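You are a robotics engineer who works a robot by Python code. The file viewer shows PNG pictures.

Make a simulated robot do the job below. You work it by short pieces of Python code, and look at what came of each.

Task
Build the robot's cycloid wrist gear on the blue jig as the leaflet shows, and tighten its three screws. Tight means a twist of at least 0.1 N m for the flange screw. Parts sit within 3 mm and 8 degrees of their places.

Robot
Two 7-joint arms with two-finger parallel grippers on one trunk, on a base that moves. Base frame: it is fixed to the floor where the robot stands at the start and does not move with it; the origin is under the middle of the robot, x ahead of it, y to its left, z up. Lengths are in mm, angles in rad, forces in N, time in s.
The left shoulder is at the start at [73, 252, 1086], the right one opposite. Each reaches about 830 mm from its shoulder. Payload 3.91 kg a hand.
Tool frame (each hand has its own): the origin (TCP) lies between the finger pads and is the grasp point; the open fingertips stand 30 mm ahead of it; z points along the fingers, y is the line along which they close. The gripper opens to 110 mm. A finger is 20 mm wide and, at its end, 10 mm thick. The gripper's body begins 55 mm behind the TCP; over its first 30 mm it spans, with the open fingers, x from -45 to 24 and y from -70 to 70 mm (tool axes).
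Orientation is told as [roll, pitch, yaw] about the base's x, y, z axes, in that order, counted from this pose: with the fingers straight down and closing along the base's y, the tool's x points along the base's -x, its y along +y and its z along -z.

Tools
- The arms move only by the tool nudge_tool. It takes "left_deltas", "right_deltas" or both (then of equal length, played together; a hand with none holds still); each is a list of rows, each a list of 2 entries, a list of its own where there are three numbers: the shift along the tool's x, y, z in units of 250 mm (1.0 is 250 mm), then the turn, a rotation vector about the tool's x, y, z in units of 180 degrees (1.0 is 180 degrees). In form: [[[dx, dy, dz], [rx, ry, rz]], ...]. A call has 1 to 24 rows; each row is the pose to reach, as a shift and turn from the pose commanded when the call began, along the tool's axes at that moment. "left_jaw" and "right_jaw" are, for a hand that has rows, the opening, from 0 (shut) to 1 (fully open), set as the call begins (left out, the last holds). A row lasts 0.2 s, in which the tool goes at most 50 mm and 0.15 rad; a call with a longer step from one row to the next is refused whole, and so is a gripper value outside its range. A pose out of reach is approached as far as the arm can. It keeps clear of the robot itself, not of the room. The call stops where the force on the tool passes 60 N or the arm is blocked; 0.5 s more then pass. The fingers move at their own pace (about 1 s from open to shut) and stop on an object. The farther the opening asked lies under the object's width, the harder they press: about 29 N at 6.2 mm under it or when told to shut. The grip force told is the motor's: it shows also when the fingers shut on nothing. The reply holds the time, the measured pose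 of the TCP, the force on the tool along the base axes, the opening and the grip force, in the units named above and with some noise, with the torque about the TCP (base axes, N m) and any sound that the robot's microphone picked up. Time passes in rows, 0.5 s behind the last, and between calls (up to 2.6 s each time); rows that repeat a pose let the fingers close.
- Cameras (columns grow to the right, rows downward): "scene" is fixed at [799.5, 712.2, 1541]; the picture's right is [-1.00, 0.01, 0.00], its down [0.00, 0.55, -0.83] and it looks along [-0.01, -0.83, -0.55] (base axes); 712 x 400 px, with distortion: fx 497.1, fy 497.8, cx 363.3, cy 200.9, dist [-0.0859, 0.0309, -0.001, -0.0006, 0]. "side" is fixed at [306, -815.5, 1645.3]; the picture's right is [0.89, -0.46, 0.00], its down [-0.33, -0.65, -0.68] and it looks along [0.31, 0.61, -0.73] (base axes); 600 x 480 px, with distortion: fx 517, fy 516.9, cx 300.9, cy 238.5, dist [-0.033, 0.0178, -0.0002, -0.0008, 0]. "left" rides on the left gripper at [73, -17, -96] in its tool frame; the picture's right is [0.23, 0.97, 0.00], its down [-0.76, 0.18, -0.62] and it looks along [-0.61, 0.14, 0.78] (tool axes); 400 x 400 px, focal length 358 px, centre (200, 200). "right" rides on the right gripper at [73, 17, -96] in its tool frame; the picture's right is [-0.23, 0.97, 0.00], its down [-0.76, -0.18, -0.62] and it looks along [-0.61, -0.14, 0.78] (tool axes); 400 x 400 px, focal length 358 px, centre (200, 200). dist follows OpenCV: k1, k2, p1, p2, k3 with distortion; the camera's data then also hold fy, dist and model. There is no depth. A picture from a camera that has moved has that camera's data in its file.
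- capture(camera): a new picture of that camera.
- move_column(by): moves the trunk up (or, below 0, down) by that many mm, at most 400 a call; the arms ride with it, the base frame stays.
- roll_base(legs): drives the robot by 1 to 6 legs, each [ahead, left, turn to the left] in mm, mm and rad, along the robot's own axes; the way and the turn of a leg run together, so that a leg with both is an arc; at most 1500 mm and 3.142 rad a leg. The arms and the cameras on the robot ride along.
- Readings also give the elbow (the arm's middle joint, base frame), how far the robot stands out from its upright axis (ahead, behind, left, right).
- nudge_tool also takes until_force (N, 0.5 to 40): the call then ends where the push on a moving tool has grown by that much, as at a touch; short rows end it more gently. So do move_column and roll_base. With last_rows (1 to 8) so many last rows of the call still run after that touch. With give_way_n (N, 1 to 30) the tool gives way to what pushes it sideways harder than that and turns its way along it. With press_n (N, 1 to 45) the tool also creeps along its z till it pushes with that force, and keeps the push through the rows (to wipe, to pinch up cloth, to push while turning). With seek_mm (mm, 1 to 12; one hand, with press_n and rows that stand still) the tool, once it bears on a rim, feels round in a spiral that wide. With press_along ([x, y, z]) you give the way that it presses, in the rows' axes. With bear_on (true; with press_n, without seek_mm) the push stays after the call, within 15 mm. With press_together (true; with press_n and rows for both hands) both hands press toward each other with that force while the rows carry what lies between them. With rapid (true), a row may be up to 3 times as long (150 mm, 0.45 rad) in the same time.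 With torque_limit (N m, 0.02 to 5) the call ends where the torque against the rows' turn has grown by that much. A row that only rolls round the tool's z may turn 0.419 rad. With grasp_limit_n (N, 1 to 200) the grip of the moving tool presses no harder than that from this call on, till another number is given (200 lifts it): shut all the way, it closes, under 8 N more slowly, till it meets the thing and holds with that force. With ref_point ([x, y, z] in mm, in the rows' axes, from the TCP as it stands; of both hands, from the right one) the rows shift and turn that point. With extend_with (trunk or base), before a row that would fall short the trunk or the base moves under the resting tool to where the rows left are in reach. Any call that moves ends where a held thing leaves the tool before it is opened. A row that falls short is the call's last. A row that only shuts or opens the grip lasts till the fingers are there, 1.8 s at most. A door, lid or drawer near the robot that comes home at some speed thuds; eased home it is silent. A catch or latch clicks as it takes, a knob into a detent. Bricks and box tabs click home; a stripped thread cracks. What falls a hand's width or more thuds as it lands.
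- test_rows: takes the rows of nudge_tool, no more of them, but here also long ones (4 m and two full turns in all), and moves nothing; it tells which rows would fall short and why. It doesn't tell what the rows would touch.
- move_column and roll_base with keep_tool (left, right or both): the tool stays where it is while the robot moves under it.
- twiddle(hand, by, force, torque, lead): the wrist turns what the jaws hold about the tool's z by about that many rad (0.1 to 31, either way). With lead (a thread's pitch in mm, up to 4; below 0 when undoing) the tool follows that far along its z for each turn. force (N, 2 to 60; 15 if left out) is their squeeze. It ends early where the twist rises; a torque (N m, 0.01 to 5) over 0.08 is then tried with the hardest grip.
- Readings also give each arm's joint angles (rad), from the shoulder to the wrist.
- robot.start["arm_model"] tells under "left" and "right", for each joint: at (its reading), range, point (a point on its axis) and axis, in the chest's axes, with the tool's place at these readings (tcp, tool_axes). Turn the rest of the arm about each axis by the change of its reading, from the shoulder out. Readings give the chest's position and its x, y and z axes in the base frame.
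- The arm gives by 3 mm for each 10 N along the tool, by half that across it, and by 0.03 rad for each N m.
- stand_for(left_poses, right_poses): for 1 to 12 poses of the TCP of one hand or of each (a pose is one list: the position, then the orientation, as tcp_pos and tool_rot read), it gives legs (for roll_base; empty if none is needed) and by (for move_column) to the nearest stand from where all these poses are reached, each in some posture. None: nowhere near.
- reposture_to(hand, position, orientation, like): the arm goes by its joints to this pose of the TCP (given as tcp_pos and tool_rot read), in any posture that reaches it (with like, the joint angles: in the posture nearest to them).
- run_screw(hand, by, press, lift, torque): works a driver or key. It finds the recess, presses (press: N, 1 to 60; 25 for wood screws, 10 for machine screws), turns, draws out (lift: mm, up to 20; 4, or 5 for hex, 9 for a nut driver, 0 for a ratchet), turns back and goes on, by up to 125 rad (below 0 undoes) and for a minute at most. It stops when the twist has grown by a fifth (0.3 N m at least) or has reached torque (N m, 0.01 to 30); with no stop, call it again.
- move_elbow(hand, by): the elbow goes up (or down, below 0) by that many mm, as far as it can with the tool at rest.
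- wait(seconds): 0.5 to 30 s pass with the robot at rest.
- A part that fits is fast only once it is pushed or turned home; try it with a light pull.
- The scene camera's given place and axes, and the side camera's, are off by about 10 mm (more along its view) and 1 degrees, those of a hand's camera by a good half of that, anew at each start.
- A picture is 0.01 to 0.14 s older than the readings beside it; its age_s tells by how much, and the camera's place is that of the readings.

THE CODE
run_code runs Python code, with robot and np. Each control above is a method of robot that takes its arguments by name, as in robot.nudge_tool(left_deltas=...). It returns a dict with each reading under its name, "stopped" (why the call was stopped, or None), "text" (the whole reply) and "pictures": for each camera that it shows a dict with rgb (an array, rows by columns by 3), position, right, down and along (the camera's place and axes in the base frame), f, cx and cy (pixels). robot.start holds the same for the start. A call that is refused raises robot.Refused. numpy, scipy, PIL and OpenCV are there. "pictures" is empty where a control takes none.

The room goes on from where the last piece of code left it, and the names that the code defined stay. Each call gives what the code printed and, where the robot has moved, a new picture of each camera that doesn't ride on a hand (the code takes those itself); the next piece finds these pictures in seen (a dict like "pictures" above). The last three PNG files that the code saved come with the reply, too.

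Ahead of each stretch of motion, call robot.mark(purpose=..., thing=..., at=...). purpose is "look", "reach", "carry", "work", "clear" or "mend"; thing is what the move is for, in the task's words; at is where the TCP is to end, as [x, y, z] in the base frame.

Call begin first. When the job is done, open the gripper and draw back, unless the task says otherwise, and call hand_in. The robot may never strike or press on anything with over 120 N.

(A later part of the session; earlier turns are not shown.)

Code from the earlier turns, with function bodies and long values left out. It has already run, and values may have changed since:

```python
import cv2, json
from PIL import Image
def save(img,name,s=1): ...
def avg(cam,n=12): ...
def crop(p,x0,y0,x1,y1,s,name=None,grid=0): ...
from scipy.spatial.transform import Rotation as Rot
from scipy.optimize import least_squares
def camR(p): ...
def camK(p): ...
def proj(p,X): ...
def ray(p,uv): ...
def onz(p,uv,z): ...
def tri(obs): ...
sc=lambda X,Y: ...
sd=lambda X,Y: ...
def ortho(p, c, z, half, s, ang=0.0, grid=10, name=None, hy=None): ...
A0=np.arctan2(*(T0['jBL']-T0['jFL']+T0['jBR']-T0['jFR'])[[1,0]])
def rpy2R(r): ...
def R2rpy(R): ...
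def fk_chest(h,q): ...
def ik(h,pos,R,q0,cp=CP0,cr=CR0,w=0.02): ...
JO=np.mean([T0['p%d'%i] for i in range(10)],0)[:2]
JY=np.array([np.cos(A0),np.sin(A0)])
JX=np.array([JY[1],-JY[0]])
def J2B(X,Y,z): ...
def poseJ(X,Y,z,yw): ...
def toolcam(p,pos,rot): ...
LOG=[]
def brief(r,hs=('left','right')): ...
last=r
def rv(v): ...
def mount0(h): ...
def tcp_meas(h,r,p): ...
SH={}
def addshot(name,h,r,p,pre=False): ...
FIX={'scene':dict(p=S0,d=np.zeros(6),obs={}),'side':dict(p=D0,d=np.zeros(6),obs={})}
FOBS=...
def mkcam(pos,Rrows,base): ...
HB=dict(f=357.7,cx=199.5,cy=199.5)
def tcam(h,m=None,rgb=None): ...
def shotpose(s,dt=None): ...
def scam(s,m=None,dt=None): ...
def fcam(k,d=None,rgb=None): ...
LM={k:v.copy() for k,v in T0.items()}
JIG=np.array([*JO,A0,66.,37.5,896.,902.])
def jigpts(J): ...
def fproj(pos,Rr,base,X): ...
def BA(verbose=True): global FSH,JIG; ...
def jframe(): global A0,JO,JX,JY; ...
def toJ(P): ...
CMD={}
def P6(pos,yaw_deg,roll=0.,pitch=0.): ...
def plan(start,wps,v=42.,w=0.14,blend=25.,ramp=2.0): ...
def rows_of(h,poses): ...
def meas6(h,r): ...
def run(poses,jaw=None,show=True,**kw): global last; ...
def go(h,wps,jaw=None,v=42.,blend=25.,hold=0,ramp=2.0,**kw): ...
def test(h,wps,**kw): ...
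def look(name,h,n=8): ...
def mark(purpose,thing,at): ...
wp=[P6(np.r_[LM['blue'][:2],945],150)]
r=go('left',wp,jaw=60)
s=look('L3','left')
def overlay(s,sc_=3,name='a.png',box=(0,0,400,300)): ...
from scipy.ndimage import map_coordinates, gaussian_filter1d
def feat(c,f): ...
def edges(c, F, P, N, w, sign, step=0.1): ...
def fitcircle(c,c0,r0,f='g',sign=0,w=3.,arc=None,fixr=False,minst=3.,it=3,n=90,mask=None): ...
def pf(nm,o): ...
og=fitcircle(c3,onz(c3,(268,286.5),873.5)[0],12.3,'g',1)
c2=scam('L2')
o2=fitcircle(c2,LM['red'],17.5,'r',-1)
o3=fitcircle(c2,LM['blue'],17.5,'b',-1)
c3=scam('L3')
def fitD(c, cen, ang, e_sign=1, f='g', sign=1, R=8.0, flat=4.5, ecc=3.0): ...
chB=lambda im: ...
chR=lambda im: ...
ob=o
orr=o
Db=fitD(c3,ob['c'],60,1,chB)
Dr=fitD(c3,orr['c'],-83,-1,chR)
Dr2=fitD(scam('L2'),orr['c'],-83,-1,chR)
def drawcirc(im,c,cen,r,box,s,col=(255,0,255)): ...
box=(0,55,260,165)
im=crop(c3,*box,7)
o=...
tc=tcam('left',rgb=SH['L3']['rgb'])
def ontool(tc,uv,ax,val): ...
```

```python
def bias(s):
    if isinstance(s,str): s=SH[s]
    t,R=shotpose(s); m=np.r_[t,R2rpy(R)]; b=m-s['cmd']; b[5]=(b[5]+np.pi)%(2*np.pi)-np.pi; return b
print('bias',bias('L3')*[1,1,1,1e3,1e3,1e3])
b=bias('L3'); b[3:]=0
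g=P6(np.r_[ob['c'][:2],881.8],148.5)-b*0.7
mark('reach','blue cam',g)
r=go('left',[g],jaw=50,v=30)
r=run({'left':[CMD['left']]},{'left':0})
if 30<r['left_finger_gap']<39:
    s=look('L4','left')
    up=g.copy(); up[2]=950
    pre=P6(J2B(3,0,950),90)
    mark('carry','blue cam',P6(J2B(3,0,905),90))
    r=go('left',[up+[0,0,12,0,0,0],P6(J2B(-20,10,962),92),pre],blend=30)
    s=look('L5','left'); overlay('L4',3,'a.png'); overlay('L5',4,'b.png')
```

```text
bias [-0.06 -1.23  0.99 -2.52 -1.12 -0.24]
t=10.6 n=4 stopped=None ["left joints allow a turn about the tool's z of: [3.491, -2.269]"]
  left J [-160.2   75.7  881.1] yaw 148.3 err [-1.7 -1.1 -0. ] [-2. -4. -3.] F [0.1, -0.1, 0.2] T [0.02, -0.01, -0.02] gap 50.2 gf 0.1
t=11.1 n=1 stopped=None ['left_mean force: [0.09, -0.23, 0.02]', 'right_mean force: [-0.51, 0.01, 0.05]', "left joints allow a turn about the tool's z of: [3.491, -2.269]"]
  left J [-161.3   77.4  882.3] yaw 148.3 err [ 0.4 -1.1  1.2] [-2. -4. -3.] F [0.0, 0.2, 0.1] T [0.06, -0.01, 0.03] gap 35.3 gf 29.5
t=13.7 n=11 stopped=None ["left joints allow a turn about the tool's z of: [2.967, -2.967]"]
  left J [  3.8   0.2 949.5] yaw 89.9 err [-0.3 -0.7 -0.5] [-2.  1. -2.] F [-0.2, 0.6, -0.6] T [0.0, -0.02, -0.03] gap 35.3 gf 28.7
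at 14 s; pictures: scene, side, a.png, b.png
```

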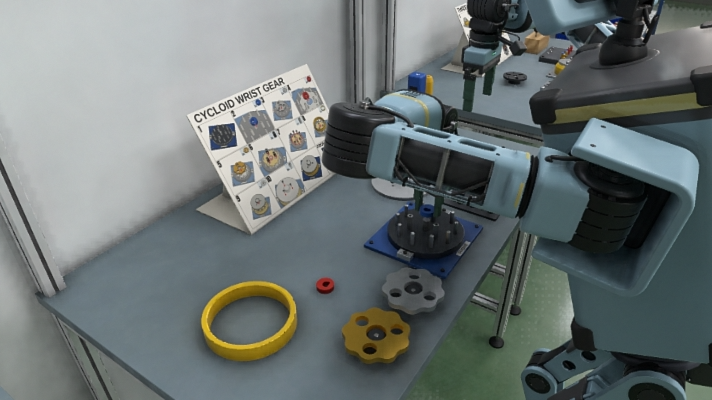

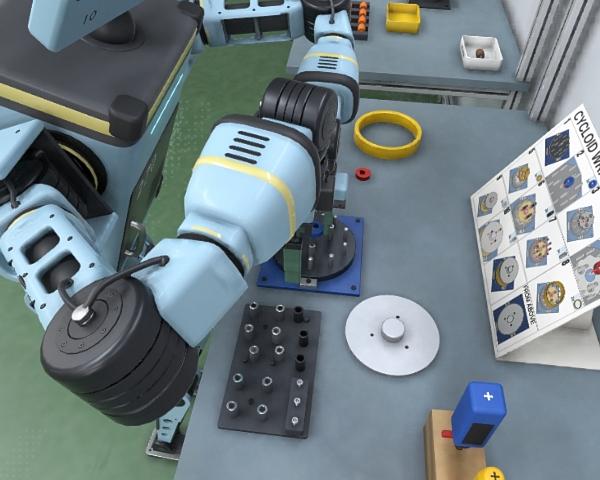

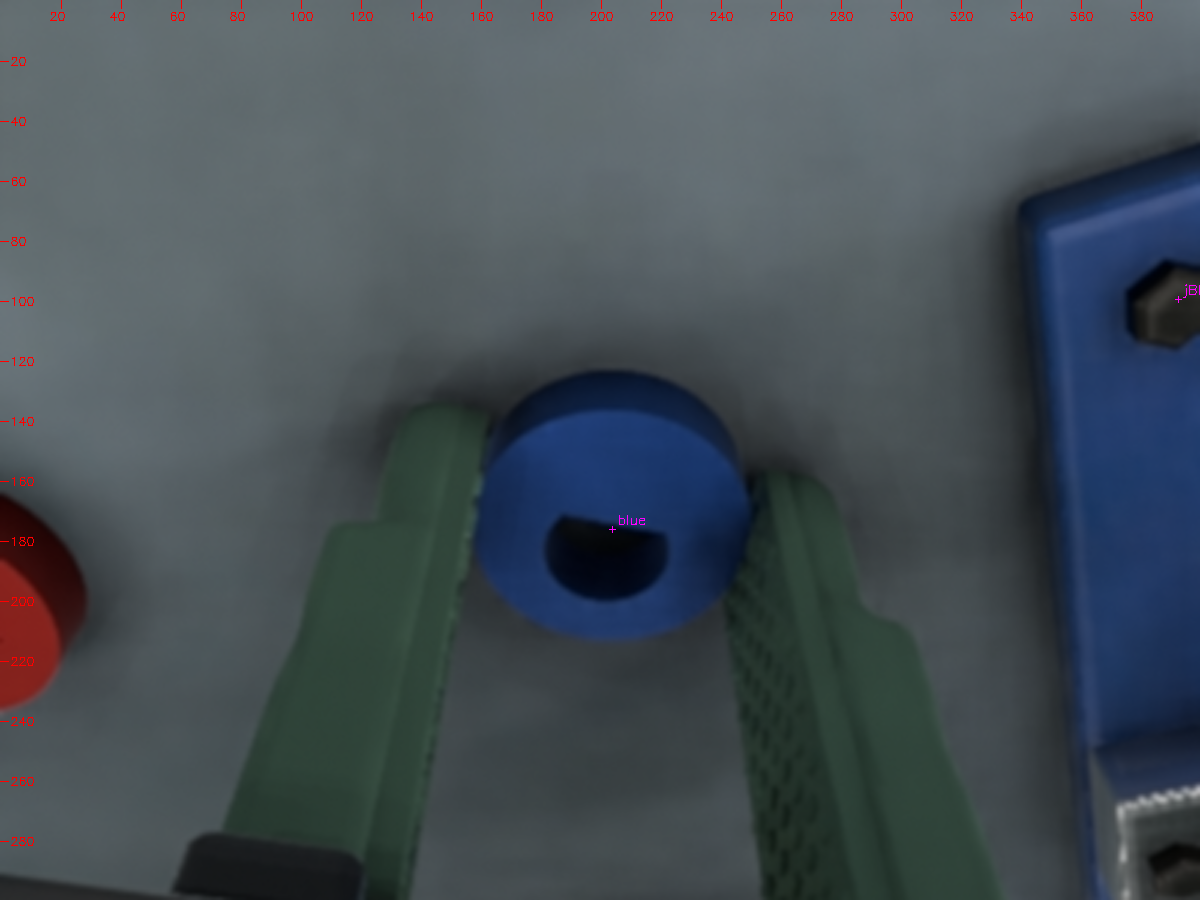

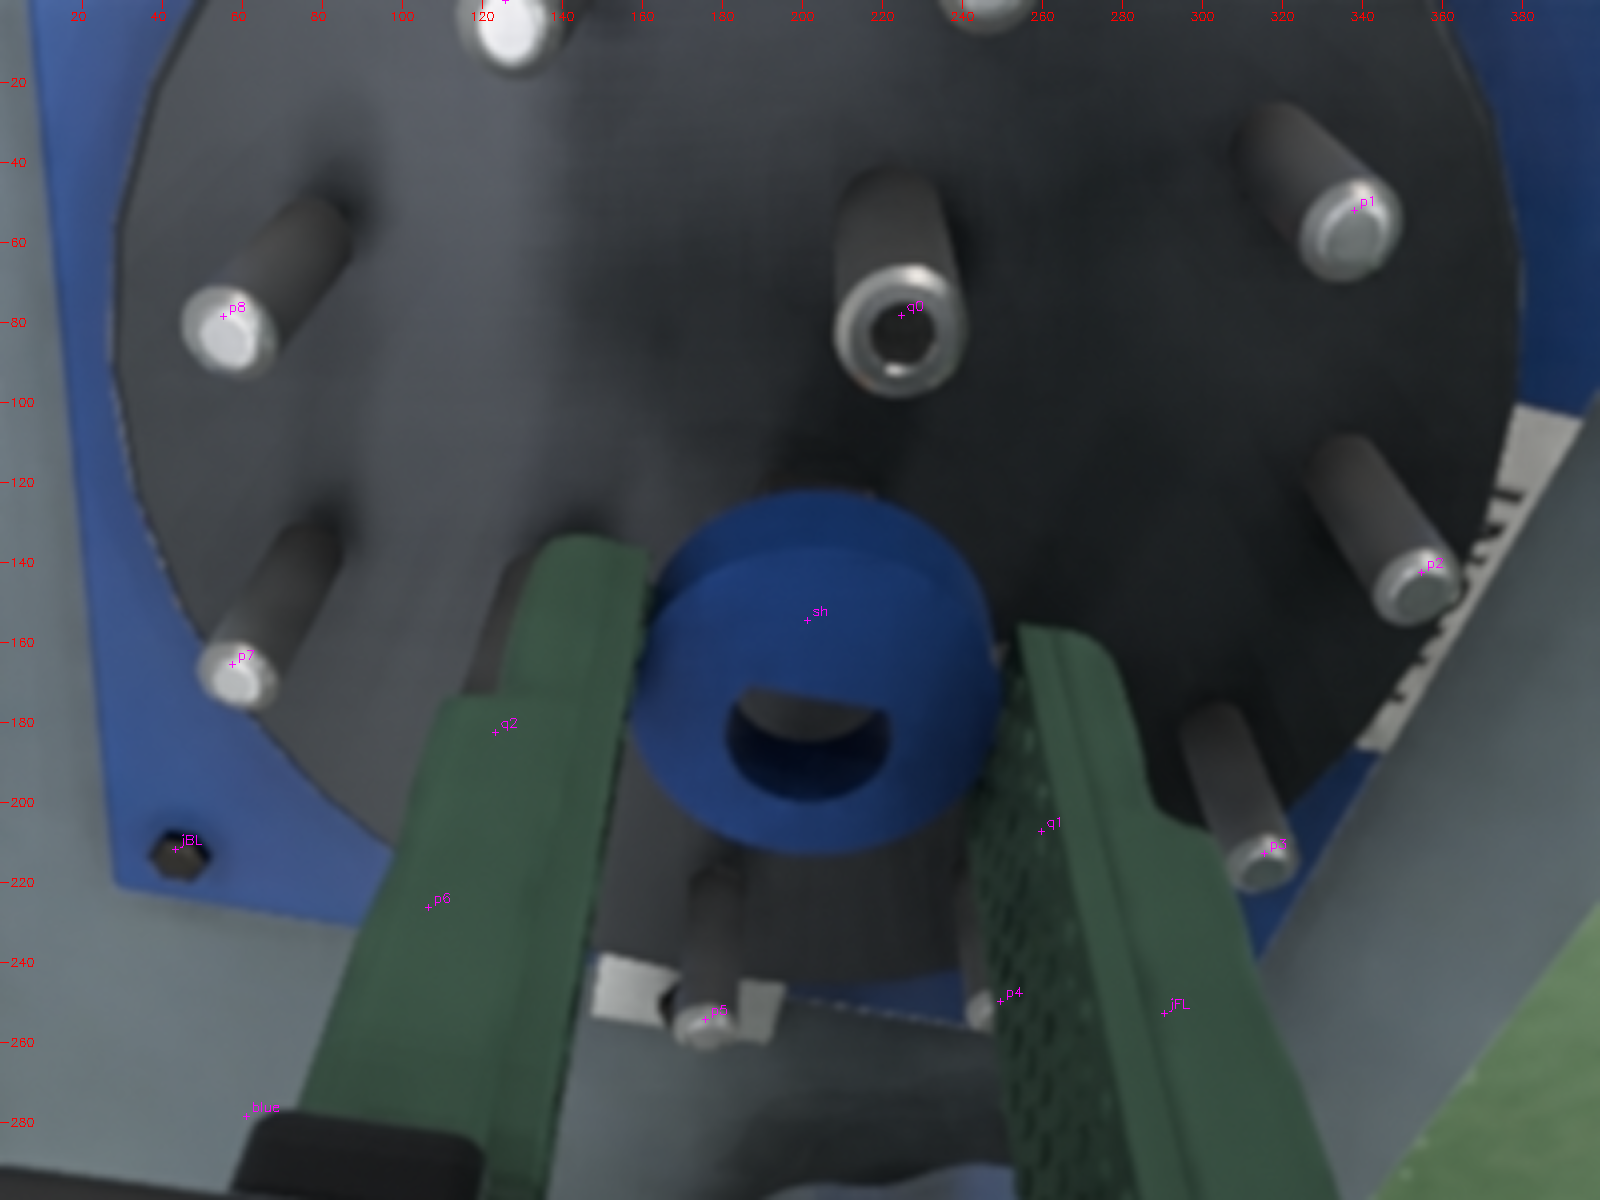

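```python
c5=scam('L5'); box=(0,0,400,300); im=crop(c5,*box,4.5)
ini=dict(p8=(230,338),p7=(237,679),p1=(1349,240),p2=(1417,595),p3=(1262,870),p9=(512,26))
for k,v in ini.items():
    X=onz(c5,np.array(v)/4-.5,JIG[5])[0]
    o=fitcircle(c5,X,3.3,'g',0,w=0.7,minst=1.,it=2); pf(k+' flat',o)
    o2=fitcircle(c5,X-[0,0,1.7],5,'g',-1,w=1.,minst=2.,it=2); pf(k+' rim',o2)
    drawcirc(im,c5,o['c'],o['r'],box,4.5); drawcirc(im,c5,o2['c'],o2['r'],box,4.5,(0,255,0))
X=onz(c5,np.array((903,335))/4-.5,JIG[6])[0]
o=fitcircle(c5,X,3.,'g',1,w=0.9,minst=1.); pf('q0 hole',o); drawcirc(im,c5,o['c'],o['r'],box,4.5)
o2=fitcircle(c5,X-[0,0,1.3],6,'g',-1,w=1.,minst=2.); pf('q0 rim',o2); drawcirc(im,c5,o2['c'],o2['r'],box,4.5,(0,255,0))
save(im,'a.png')
```

```text
p8 flat J [ 18.14  62.37 904.33] r 2.75 med 0.10 n 73 uv [56.8 84.5]
p8 rim J [ 18.11  62.91 902.63] r 4.46 med 0.13 n 60 uv [56.8 82.7]
p7 flat J [-22.97  62.51 904.33] r 2.82 med 0.16 n 86 uv [ 58.6 170.2]
p7 rim J [-22.91  63.01 902.63] r 4.25 med 0.13 n 74 uv [ 58.6 167.9]
p1 flat J [ 50.45 -39.91 904.33] r 3.43 med 0.24 n 59 uv [337.1  61. ]
p1 rim J [ 51.26 -40.01 902.63] r 4.59 med 0.07 n 71 uv [337.   57.5]
p2 flat J [ 17.14 -63.86 904.33] r 3.37 med 0.17 n 53 uv [353.4 149.5]
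p2 rim J [ 17.81 -64.34 902.63] r 4.70 med 0.08 n 76 uv [353.9 146.4]
p3 flat J [-23.22 -63.98 904.33] r 3.97 med 0.27 n 55 uv [315.4 217.3]
p3 rim J [-23.65 -64.42 902.63] r 4.64 med 0.14 n 81 uv [315.  215.8]
p9 flat J [ 51.58  38.13 904.33] r 2.83 med 0.10 n 43 uv [127.3   6.1]
p9 rim J [ 52.42  38.67 902.63] r 4.60 med 0.10 n 41 uv [126.8   2.1]
q0 hole J [ 35.38  -0.57 910.61] r 2.96 med 0.00 n 90 uv [225.2  83.1]
q0 rim J [ 34.98  -0.64 909.31] r 6.18 med 0.00 n 88 uv [224.9  82.9]
at 14 s; pictures: a.png
```

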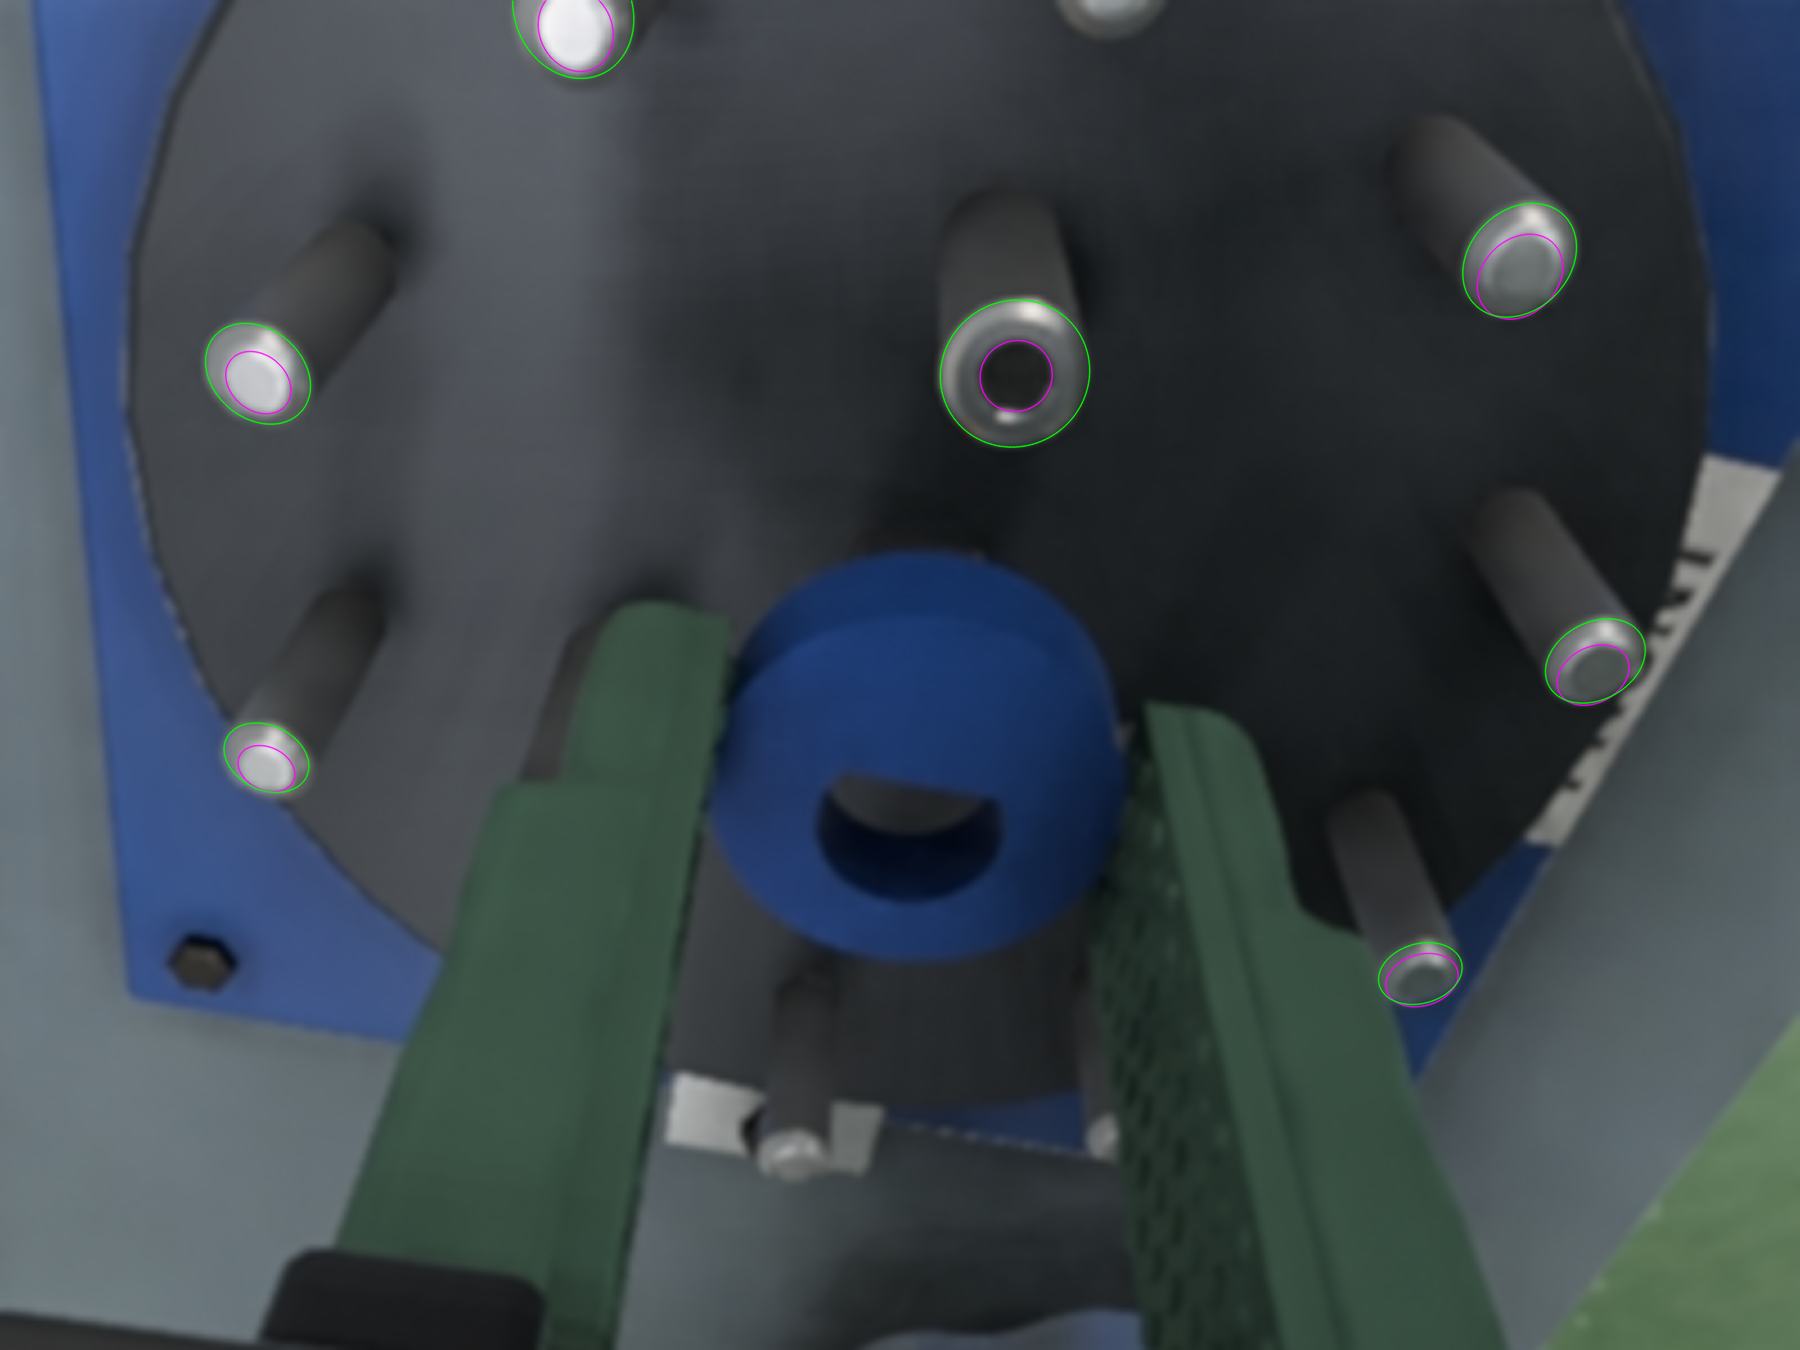

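```python
SH['L5']['obs'].update({k:np.array(v) for k,v in dict(p8=(56.8,82.7),p7=(58.6,167.9),p1=(337,57.5),p2=(353.9,146.4),p3=(315,215.8),p9=(126.8,2.1),q0=(224.9,82.9),p5=(175.8,256.2),jBL=(180/4-.5,857/4-.5)).items()})
SH['L3']['obs'].update(blue=ob['uv'],red=orr['uv'])
SH['L4']['obs'].update(jBL=np.array([1173/3-.5,309/3-.5]))
BA(); jframe()
for k in ('blue','red','greypin','goldpin','gr0','jBL','sh'): print(k,toJ(LM[k]))
for k in('L3','L4','L5'): print(k,bias(k)*[1,1,1,1e3,1e3,1e3])
c5=scam('L5'); t5,R5=shotpose(SH['L5']); t4,R4=shotpose(SH['L4'])
zt=t4[2]-LM['blue'][2]; print('cam top below tcp',zt)
for nm in('L4','L5'):
    c=scam(nm); t,R=shotpose(SH[nm]); X=t+R@[0,0,zt]; yaw=np.degrees(R2rpy(R)[2]-A0)
    o=fitcircle(c,X,18,chB,0,w=2,minst=1.,arc=[(yaw-90-55,yaw-90+55),(yaw+90-60,yaw+90+60)]); pf('cam',o); print('  tool',R.T@(o['c']-t))
    Dd=fitD(c,o['c'],yaw-90,1,chB); print(Dd,'J',toJ(Dd['hc']),'tool',R.T@(Dd['hc']-t),'rel ang',Dd['ang']-(yaw-90))
# base plate height and shaft
for k in('scene','side'):
    c=fcam(k); 
save(np.hstack([ortho(fcam('scene'),JO,LM['sh'][2],15,20,A0,5),ortho(fcam('side'),JO,LM['sh'][2],15,20,A0,5),ortho(scam('R0'),JO,LM['sh'][2],15,20,A0,5)]),'a.png')
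for z in(868,870,872,874,876):
    o=fitcircle(c5,np.r_[JO,z],84,'g',0,w=3,arc=[(60,130),(-75,-40),(170,200)]); pf('base %d'%z,o)
```

```text
scene rms 0.21 [] 
side rms 0.18 [] 
left rms 0.49 [] 
right rms 0.63 [(3, [-0.5, -1.0])] 
R0 rms 0.25 [] [ 0.9 -0.8  0.1 -0.4 -0.  -0. ]
R2 rms 0.18 [] [ 0.2  0.5  0.3  0.4 -0.4 -0.6]
L0 rms 0.09 [] [-0.1  0.1  0.   0.   0.   0. ]
L2 rms 0.20 [] [-0.1 -0.   0.1  0.   0.1  0.1]
L3 rms 0.12 [] [-0.   0.8 -0.4  0.2  0.2 -0.1]
L4 rms 0.04 [] [ 0.1 -0.4 -0.  -0.  -0.   0.1]
L5 rms 0.90 [('p9', [0.0, 2.6])] [-0.2 -0.7  0.  -0.5 -0.4  0.3]
scene [-1.72 -4.53 -1.43 -0.52 -0.15  0.05] side [ 0.21  0.4   2.12 -0.29 -0.56  0.44]
mL [ 5.11 -1.42  3.93  0.34 -0.06  0.38] sd [0.48 0.34 0.85 0.1  0.12 0.09]
mR [-8.24  9.55  3.6   0.57 -0.35 -0.55] sd [0.45 0.44 0.83 0.13 0.15 0.1 ]
JIG [ 653.52 -197.31   -0.58   65.98   36.98  904.98  911.29] -33.38941984594848 sd [0.39 0.42 0.   0.17 0.17 0.95 0.99] FSH [ 9.73 29.91  0.76]
blue [-161.14   76.53  860.88]
red [-256.1    92.54  860.85]
greypin [-190.43  -70.45  874.78]
goldpin [-325.55  -70.48  875.61]
gr0 [-156.65  -54.37  881.17]
jBL [-92.49  86.71 861.54]
sh [ -1.65   0.06 902.67]
L3 [-0.34 -0.71  0.94 -2.36 -1.26 -0.57]
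L4 [-0.19 -0.68  1.27 -2.21 -3.91 -2.46]
L5 [ 0.02 -0.85 -0.74 -3.64  1.83 -2.78]
cam top below tcp 21.50108316153012
cam J [-160.76   76.91  860.88] r 18.08 med 0.00 n 58 uv [203.4 177.8]
  tool [ 0.66 -0.03 21.5 ]
{'hc': array([ 804.96, -102.76,  860.88]), 'R': np.float64(8.058639745022454), 'flat': np.float64(4.512000000000004), 'ang': np.float64(58.7848025219704), 'med': 0.0013719017175750636} J [-162.29   74.41  860.88] tool [-2.28 -0.03 21.51] rel ang 0.29382204146413216
cam J [  4.81   0.72 927.76] r 17.99 med 0.01 n 52 uv [203.2 177.9]
  tool [ 0.59 -0.09 21.5 ]
{'hc': array([ 653.03, -199.28,  927.76]), 'R': np.float64(8.080091333668522), 'flat': np.float64(4.648000000000005), 'ang': np.float64(1.136310984006952), 'med': 0.007059953375712524} J [  1.91   0.68 927.76] tool [-2.31 -0.04 21.5 ] rel ang 1.1633851508685333
base 868 J [  1.29   1.33 868.  ] r 86.76 med 0.24 n 9 uv [200.6 117.6]
base 870 J [ -1.51  -0.46 870.  ] r 88.13 med 0.26 n 16 uv [202.8 124.8]
base 872 J [ -1.55  -0.37 872.  ] r 87.54 med 0.12 n 30 uv [202.6 126.6]
base 874 J [ -0.67  -0.19 874.  ] r 86.61 med 0.16 n 28 uv [202.6 126.8]
base 876 J [  0.29   0.04 876.  ] r 85.57 med 0.19 n 28 uv [202.6 126.9]
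at 14 s; pictures: a.png
```

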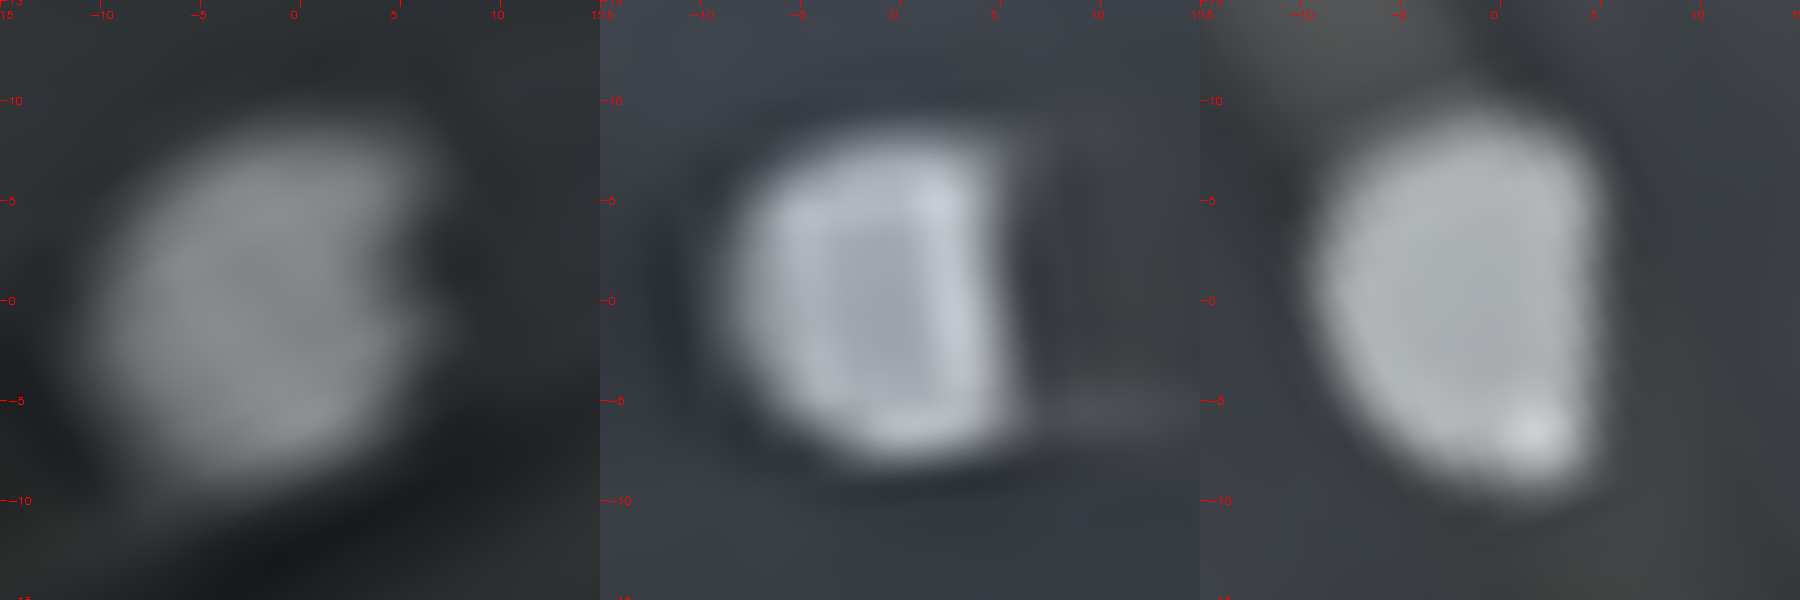

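```python
del SH['L5']['obs']['p9']
ZB=875.8; ZS=902.8
def greenmask(c):
    im=cv2.GaussianBlur(np.asarray(c['rgb'],np.float32),(0,0),1.0)
    return ((im[...,1]-im[...,0]>9)&(im[...,1]-im[...,2]>5))
def vismask(c,extra=None):
    G=cv2.dilate(greenmask(c).astype(np.uint8),np.ones((5,5),np.uint8))>0
    if extra is not None: G|=extra
    def m(P):
        uv=np.round(proj(c,P)).astype(int); ok=(uv>=0).all(1)&(uv<400).all(1); out=np.zeros(len(P),bool); out[ok]=~G[uv[ok,1],uv[ok,0]]; return out
    return m
def posefit(s,prior=(.6,.0012)):
    ks=list(s['obs']); X=np.array([LM[k] for k in ks]); U=np.array([s['obs'][k] for k in ks]); tc=tcam(s['h']); mp,mR=tc['position'],camR(tc)
    def f(dt):
        t=s['t']+dt[:3]; R=rv(dt[3:])@s['R']
        return np.r_[(fproj(t+R@mp,mR@R.T,HB,X)-U).ravel()/0.35,dt[:3]/prior[0],dt[3:]/prior[1]]
    sol=least_squares(f,s['dt'],loss='cauchy',f_scale=2.,x_scale=[1,1,1,1e-3,1e-3,1e-3]); s['dt']=sol.x
    return dict(zip(ks,np.linalg.norm(sol.fun[:-6].reshape(-1,2)*.35,axis=1).round(1).tolist()))
RAD={'p':(4.55,-1),'q':(6.15,-1)}
def locate(s,keys=None,name=None,minn=50,sc_=3):
    if isinstance(s,str): s=SH[s]
    keys=keys or ['p%d'%i for i in range(10)]+['q0','q1','q2']
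    for it,w in enumerate((2.2,1.0)):
        c=scam(s); m=vismask(c); fits={}
        for k in keys:
            rad,sg=RAD[k[0]]; uv=proj(c,LM[k])[0]
            if not(8<uv[0]<392 and 10<uv[1]<290): continue
            o=fitcircle(c,LM[k],rad,'g',sg,w=w,minst=2.5,it=2,mask=m)
            if o and o['n']>=minn and abs(o['r']-rad)<0.45 and o['med']<0.2: fits[k]=o
        for k in keys: s['obs'].pop(k,None)
        s['obs'].update({k:o['uv'] for k,o in fits.items()})
        if not s['obs']: print('no landmarks'); return
        res=posefit(s)
    t,R=shotpose(s); print('located J',toJ(t).round(2),'rpy',((R2rpy(R)-[0,0,A0])*57.296).round(2),'res',res,'bias',(bias(s)*[1,1,1,1e3,1e3,1e3]).round(1))
    if name:
        box=(0,0,400,300); c=scam(s); im=crop(c,*box,sc_)
        for k in keys: drawcirc(im,c,LM[k],RAD[k[0]][0],box,sc_,(0,255,0) if k in fits else (255,0,255))
        save(im,name)
    return t,R
HOLE=np.array([-2.3,-0.04,31.5])
def aim(s,ptool,target,yaw=None,level=True):
    """command pose that brings tool point ptool to target, using shot s's bias"""
    if isinstance(s,str): s=SH[s]
    b=bias(s); t,R=shotpose(s); e=R2rpy(R); e[2]+=2*np.pi*np.round((s['cmd'][5]-e[2])/(2*np.pi))
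    if level: e[:2]=0
    if yaw is not None: e[2]=A0+np.radians(yaw)
    return np.r_[np.asarray(target)-rpy2R(e)@ptool,e]-b
locate('L5')
p=aim('L5',HOLE,J2B(0,0,ZS+2.5),89.3); print(toJ(p[:3]),p[3:])
r=go('left',[p],v=12); s=look('L6','left'); t,R=locate(s,name='a.png',sc_=4); print('hole J',toJ(t+R@HOLE))
```

```text
located J [  4.25   0.5  949.26] rpy [-0.21  0.1  89.99] res {'jBL': 0.2, 'p1': 0.3, 'p2': 0.1, 'p3': 0.3, 'p5': 0.3, 'p7': 0.3, 'q0': 0.2} bias [-0.1 -0.9 -0.7 -3.7  1.8 -2.5]
[  1.53  -0.51 937.54] [ 0.   -0.    0.98]
t=14.6 n=3 stopped=None ["left joints allow a turn about the tool's z of: [2.967, -2.967]"]
  left J [  1.5   0.2 938.5] yaw 89.6 err [ 0.6 -0.4  1. ] [-2. -3.  3.] F [0.1, 0.1, -0.4] T [-0.01, 0.0, -0.01] gap 35.3 gf 29.0
located J [  2.27  -0.05 937.64] rpy [ 0.1  -0.25 89.6 ] res {'p1': 0.6, 'p2': 1.2, 'p3': 0.2, 'p5': 0.1, 'q0': 0.4} bias [-0.  -0.9  0.1 -1.9 -2.6  2.9]
hole J [ -0.17  -0.05 906.15]
at 15 s; pictures: scene, side, a.png
```

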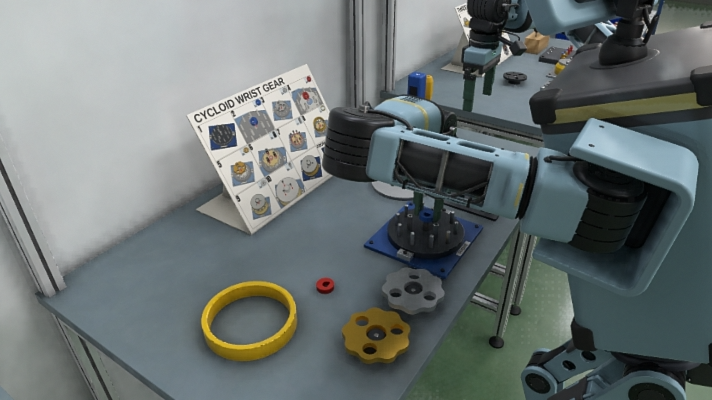

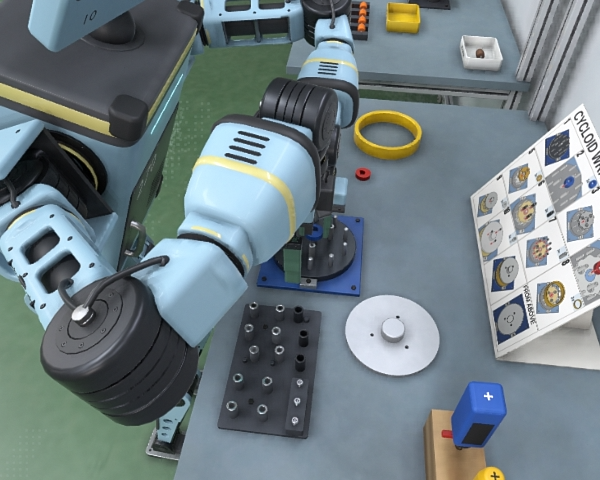

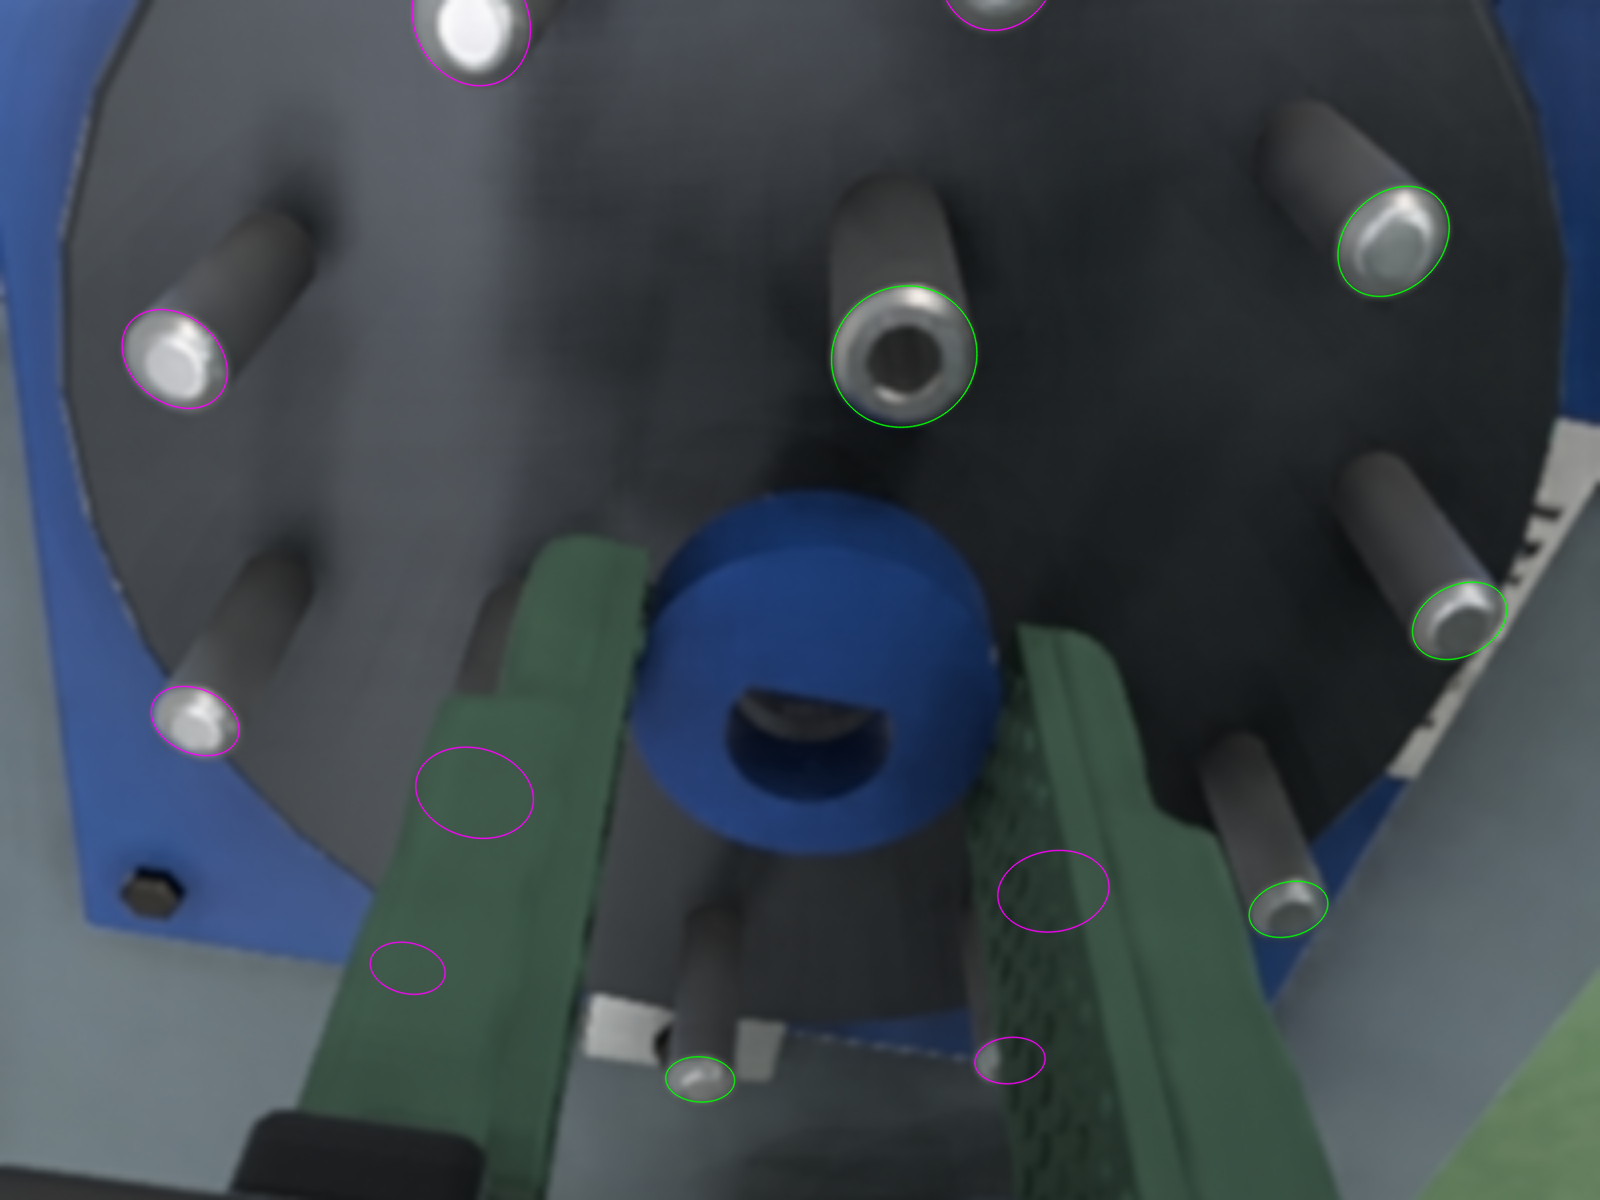

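```python
def line(a,b,step): 
    n=max(1,int(np.ceil(np.linalg.norm((b-a)[:3])/step))); return np.array([a+(b-a)*(i+1)/n for i in range(n)])
def down(h,dz,step=4.,f=5.,dxy=(0,0),first=None,**kw):
    a=CMD[h].copy(); a[:2]+=dxy[0]*JX+dxy[1]*JY; b=a.copy(); b[2]-=dz
    if first: 
        m=a.copy(); m[2]-=first; p=np.vstack([line(a,m,2.),line(m,b,step)])
    else: p=line(a,b,step)
    return run({h:p},until_force=f,**kw)
mark('carry','blue cam',J2B(2.3,0,907))
r=down('left',906.15-ZB+1.0,step=4,f=5,dxy=(0.15,0),first=6)
s=look('L7','left'); t,R=locate(s,name='a.png',sc_=4); print('hole J',toJ(t+R@HOLE))
```

```text
t=17.4 n=10 stopped=stopped in row 10 (left hand): the force on the tool changed by as much as was asked; the commanded pose now lies on the row's line, as far along as the tool got ["left joints allow a turn about the tool's z of: [2.967, -2.967]", "stopped in row 10 (left hand): the force on the tool changed by as much as was asked; the commanded pose now lies on the row's line, as far along as the tool got"]
  left J [  3.6   0.2 909.4] yaw 89.6 err [-0.5 -2.   3.2] [-2. -3.  3.] F [-0.2, 0.3, 0.5] T [-0.04, 0.0, -0.01] gap 35.3 gf 30.1
located J [  2.52  -0.17 908.45] rpy [ 0.12 -0.26 89.54] res {'p1': 0.0, 'p7': 0.5, 'p9': 0.1, 'q0': 0.7} bias [ 0.3  1.1 -0.9  0.2  0.5 -0.9]
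hole J [  0.07  -0.18 876.96]
at 17 s; pictures: scene, side, a.png
```

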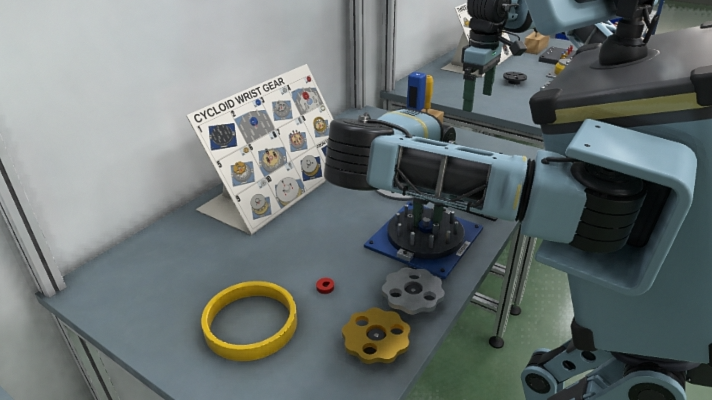

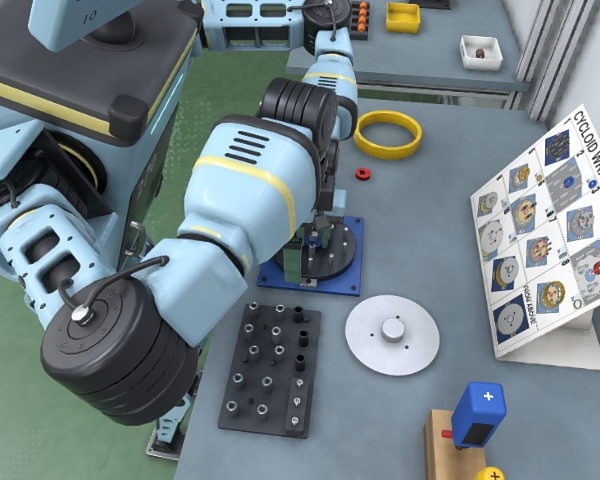

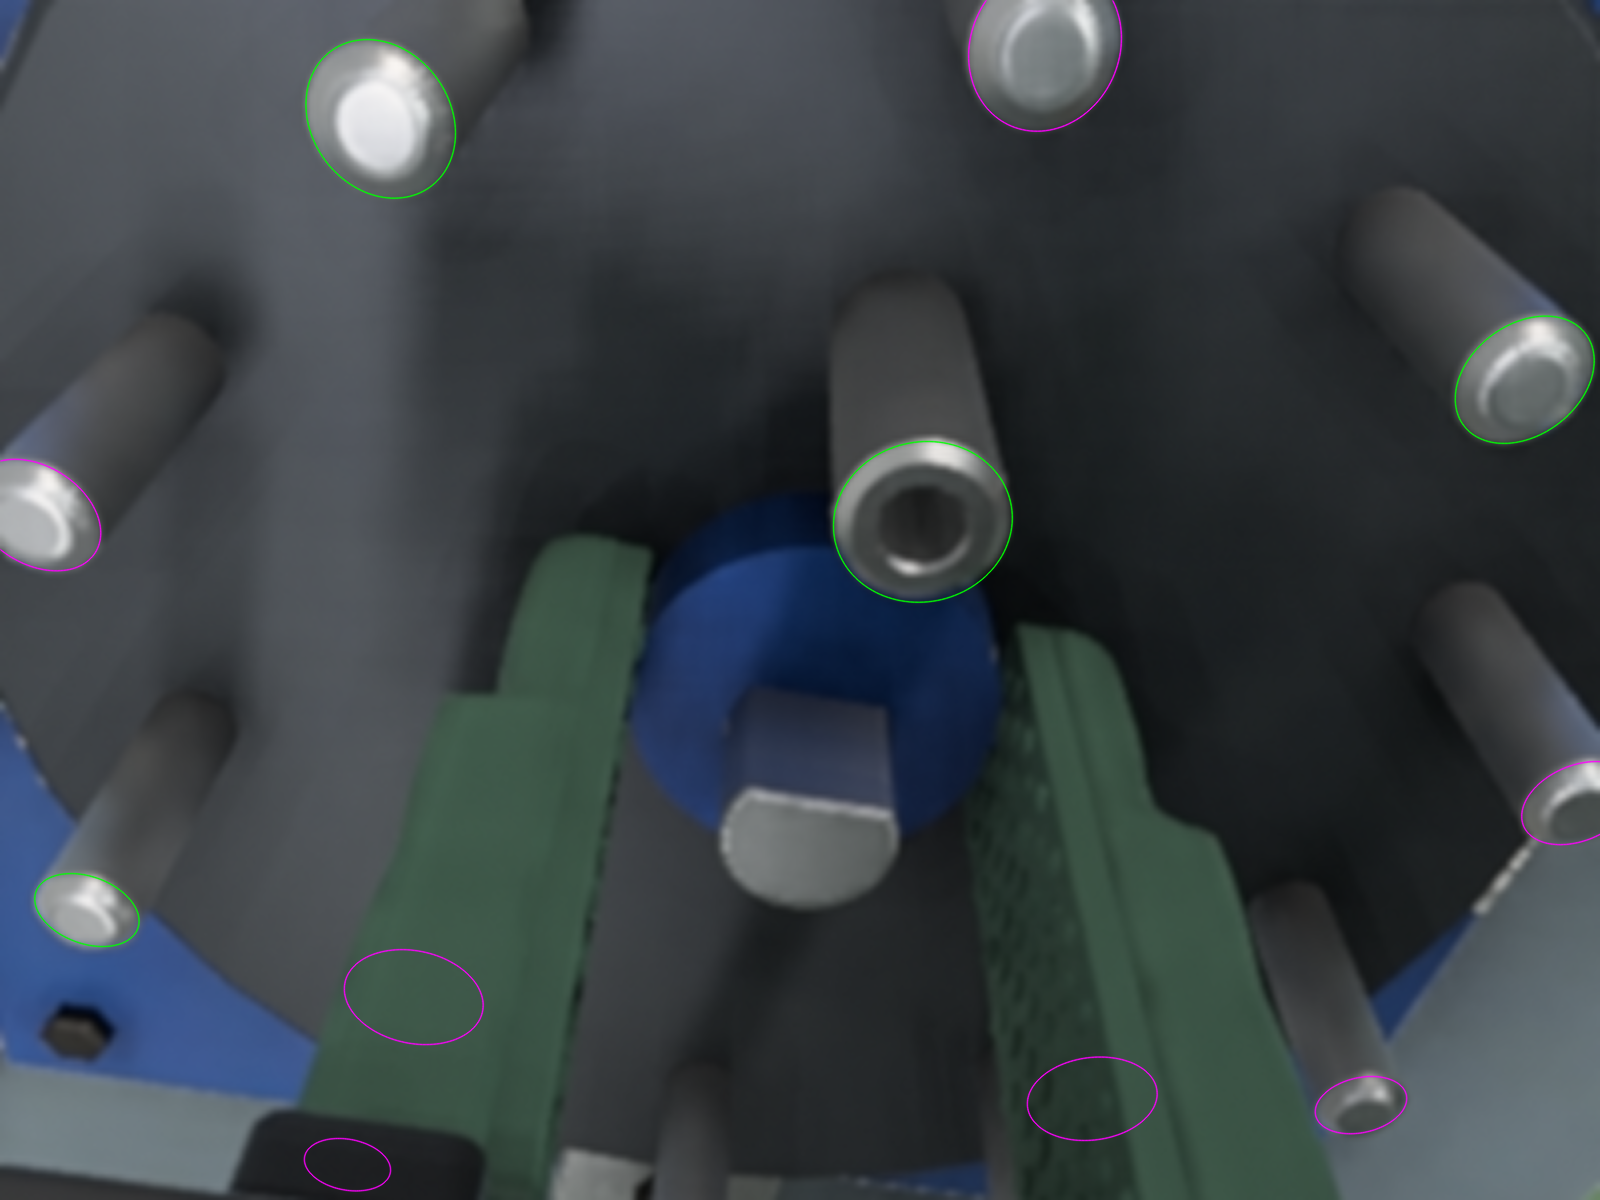

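```python
ZB=876.9
c7=scam('L7')
o=fitcircle(c7,np.r_[JO,903.5],7.8,'g',-1,w=1.5,arc=[(70,290)]); pf('shaft',o)
for z in(902.5,903.5,904.5):
    Dd=fitD(c7,J2B(3,0,z),0,1,'g',-1,R=7.8,flat=4.4); print(z,toJ(Dd['hc']),Dd)
# the commanded pose lies on the line
def fixcmd(h,line_pose,z):
    c=line_pose.copy(); c[2]=z; CMD[h]=c
lp=SH['L6']['cmd'].copy(); lp[:2]+=0.15*JX
fixcmd('left',lp,shotpose(SH['L7'])[0][2])
gc=np.mean([LM[k] for k in('gr0','gr1','gr2')],0); print('grey',toJ(gc),[np.degrees(np.arctan2(*(toJ(LM[k])-toJ(gc))[[1,0]])) for k in('gr0','gr1','gr2')])
dJ=lambda a:np.r_[np.cos(np.radians(a))*JX+np.sin(np.radians(a))*JY,0]
pre=P6(np.r_[(gc+38.3*dJ(45.5))[:2],935],45.5)
up=CMD['left'].copy(); up[2]=958
over=pre.copy(); over[2]=958; over[:2]+=20*JX
def leave(h,wps,jaw,hold=2,**kw):
    p=plan(CMD[h],wps,**kw); return run({h:np.vstack([[CMD[h]]*hold,p])},{h:jaw})
mark('reach','grey disc',np.r_[pre[:2],905])
r=leave('left',[up,over,pre],51,blend=14)
s=look('L8','left'); overlay(s,4);
```

```text
shaft J [  0.61  -0.08 903.5 ] r 7.84 med 0.08 n 55 uv [201.7 210.2]
902.5 [ -0.21  -0.27 902.5 ] {'hc': array([ 653.41, -196.99,  902.5 ]), 'R': np.float64(7.933011480169224), 'flat': np.float64(5.104000000000005), 'ang': np.float64(2.1384627535853307), 'med': 0.09747836686895628}
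903.5 [  0.62  -0.09 903.5 ] {'hc': array([ 653.11, -197.79,  903.5 ]), 'R': np.float64(7.853607492495769), 'flat': np.float64(5.060000000000005), 'ang': np.float64(2.079803966757286), 'med': 0.09886655712118264}
904.5 [  1.46   0.1  904.5 ] {'hc': array([ 652.8 , -198.58,  904.5 ]), 'R': np.float64(7.772374655193293), 'flat': np.float64(5.004000000000006), 'ang': np.float64(2.1384627535853316), 'med': 0.0974784604074439}
grey [-190.5   -69.94  881.18] [np.float64(24.70767355571163), np.float64(-95.32180380361233), np.float64(144.95900081716363)]
t=20.3 n=11 stopped=None ["left joints allow a turn about the tool's z of: [2.094, -3.84]"]
  left J [-165.3  -42.5  935.1] yaw 45.3 err [1.  1.3 0.1] [-5. -3. -3.] F [-0.2, -0.2, 0.4] T [0.03, -0.01, 0.03] gap 51.2 gf 0.0
at 20 s; pictures: scene, side, a.png
```

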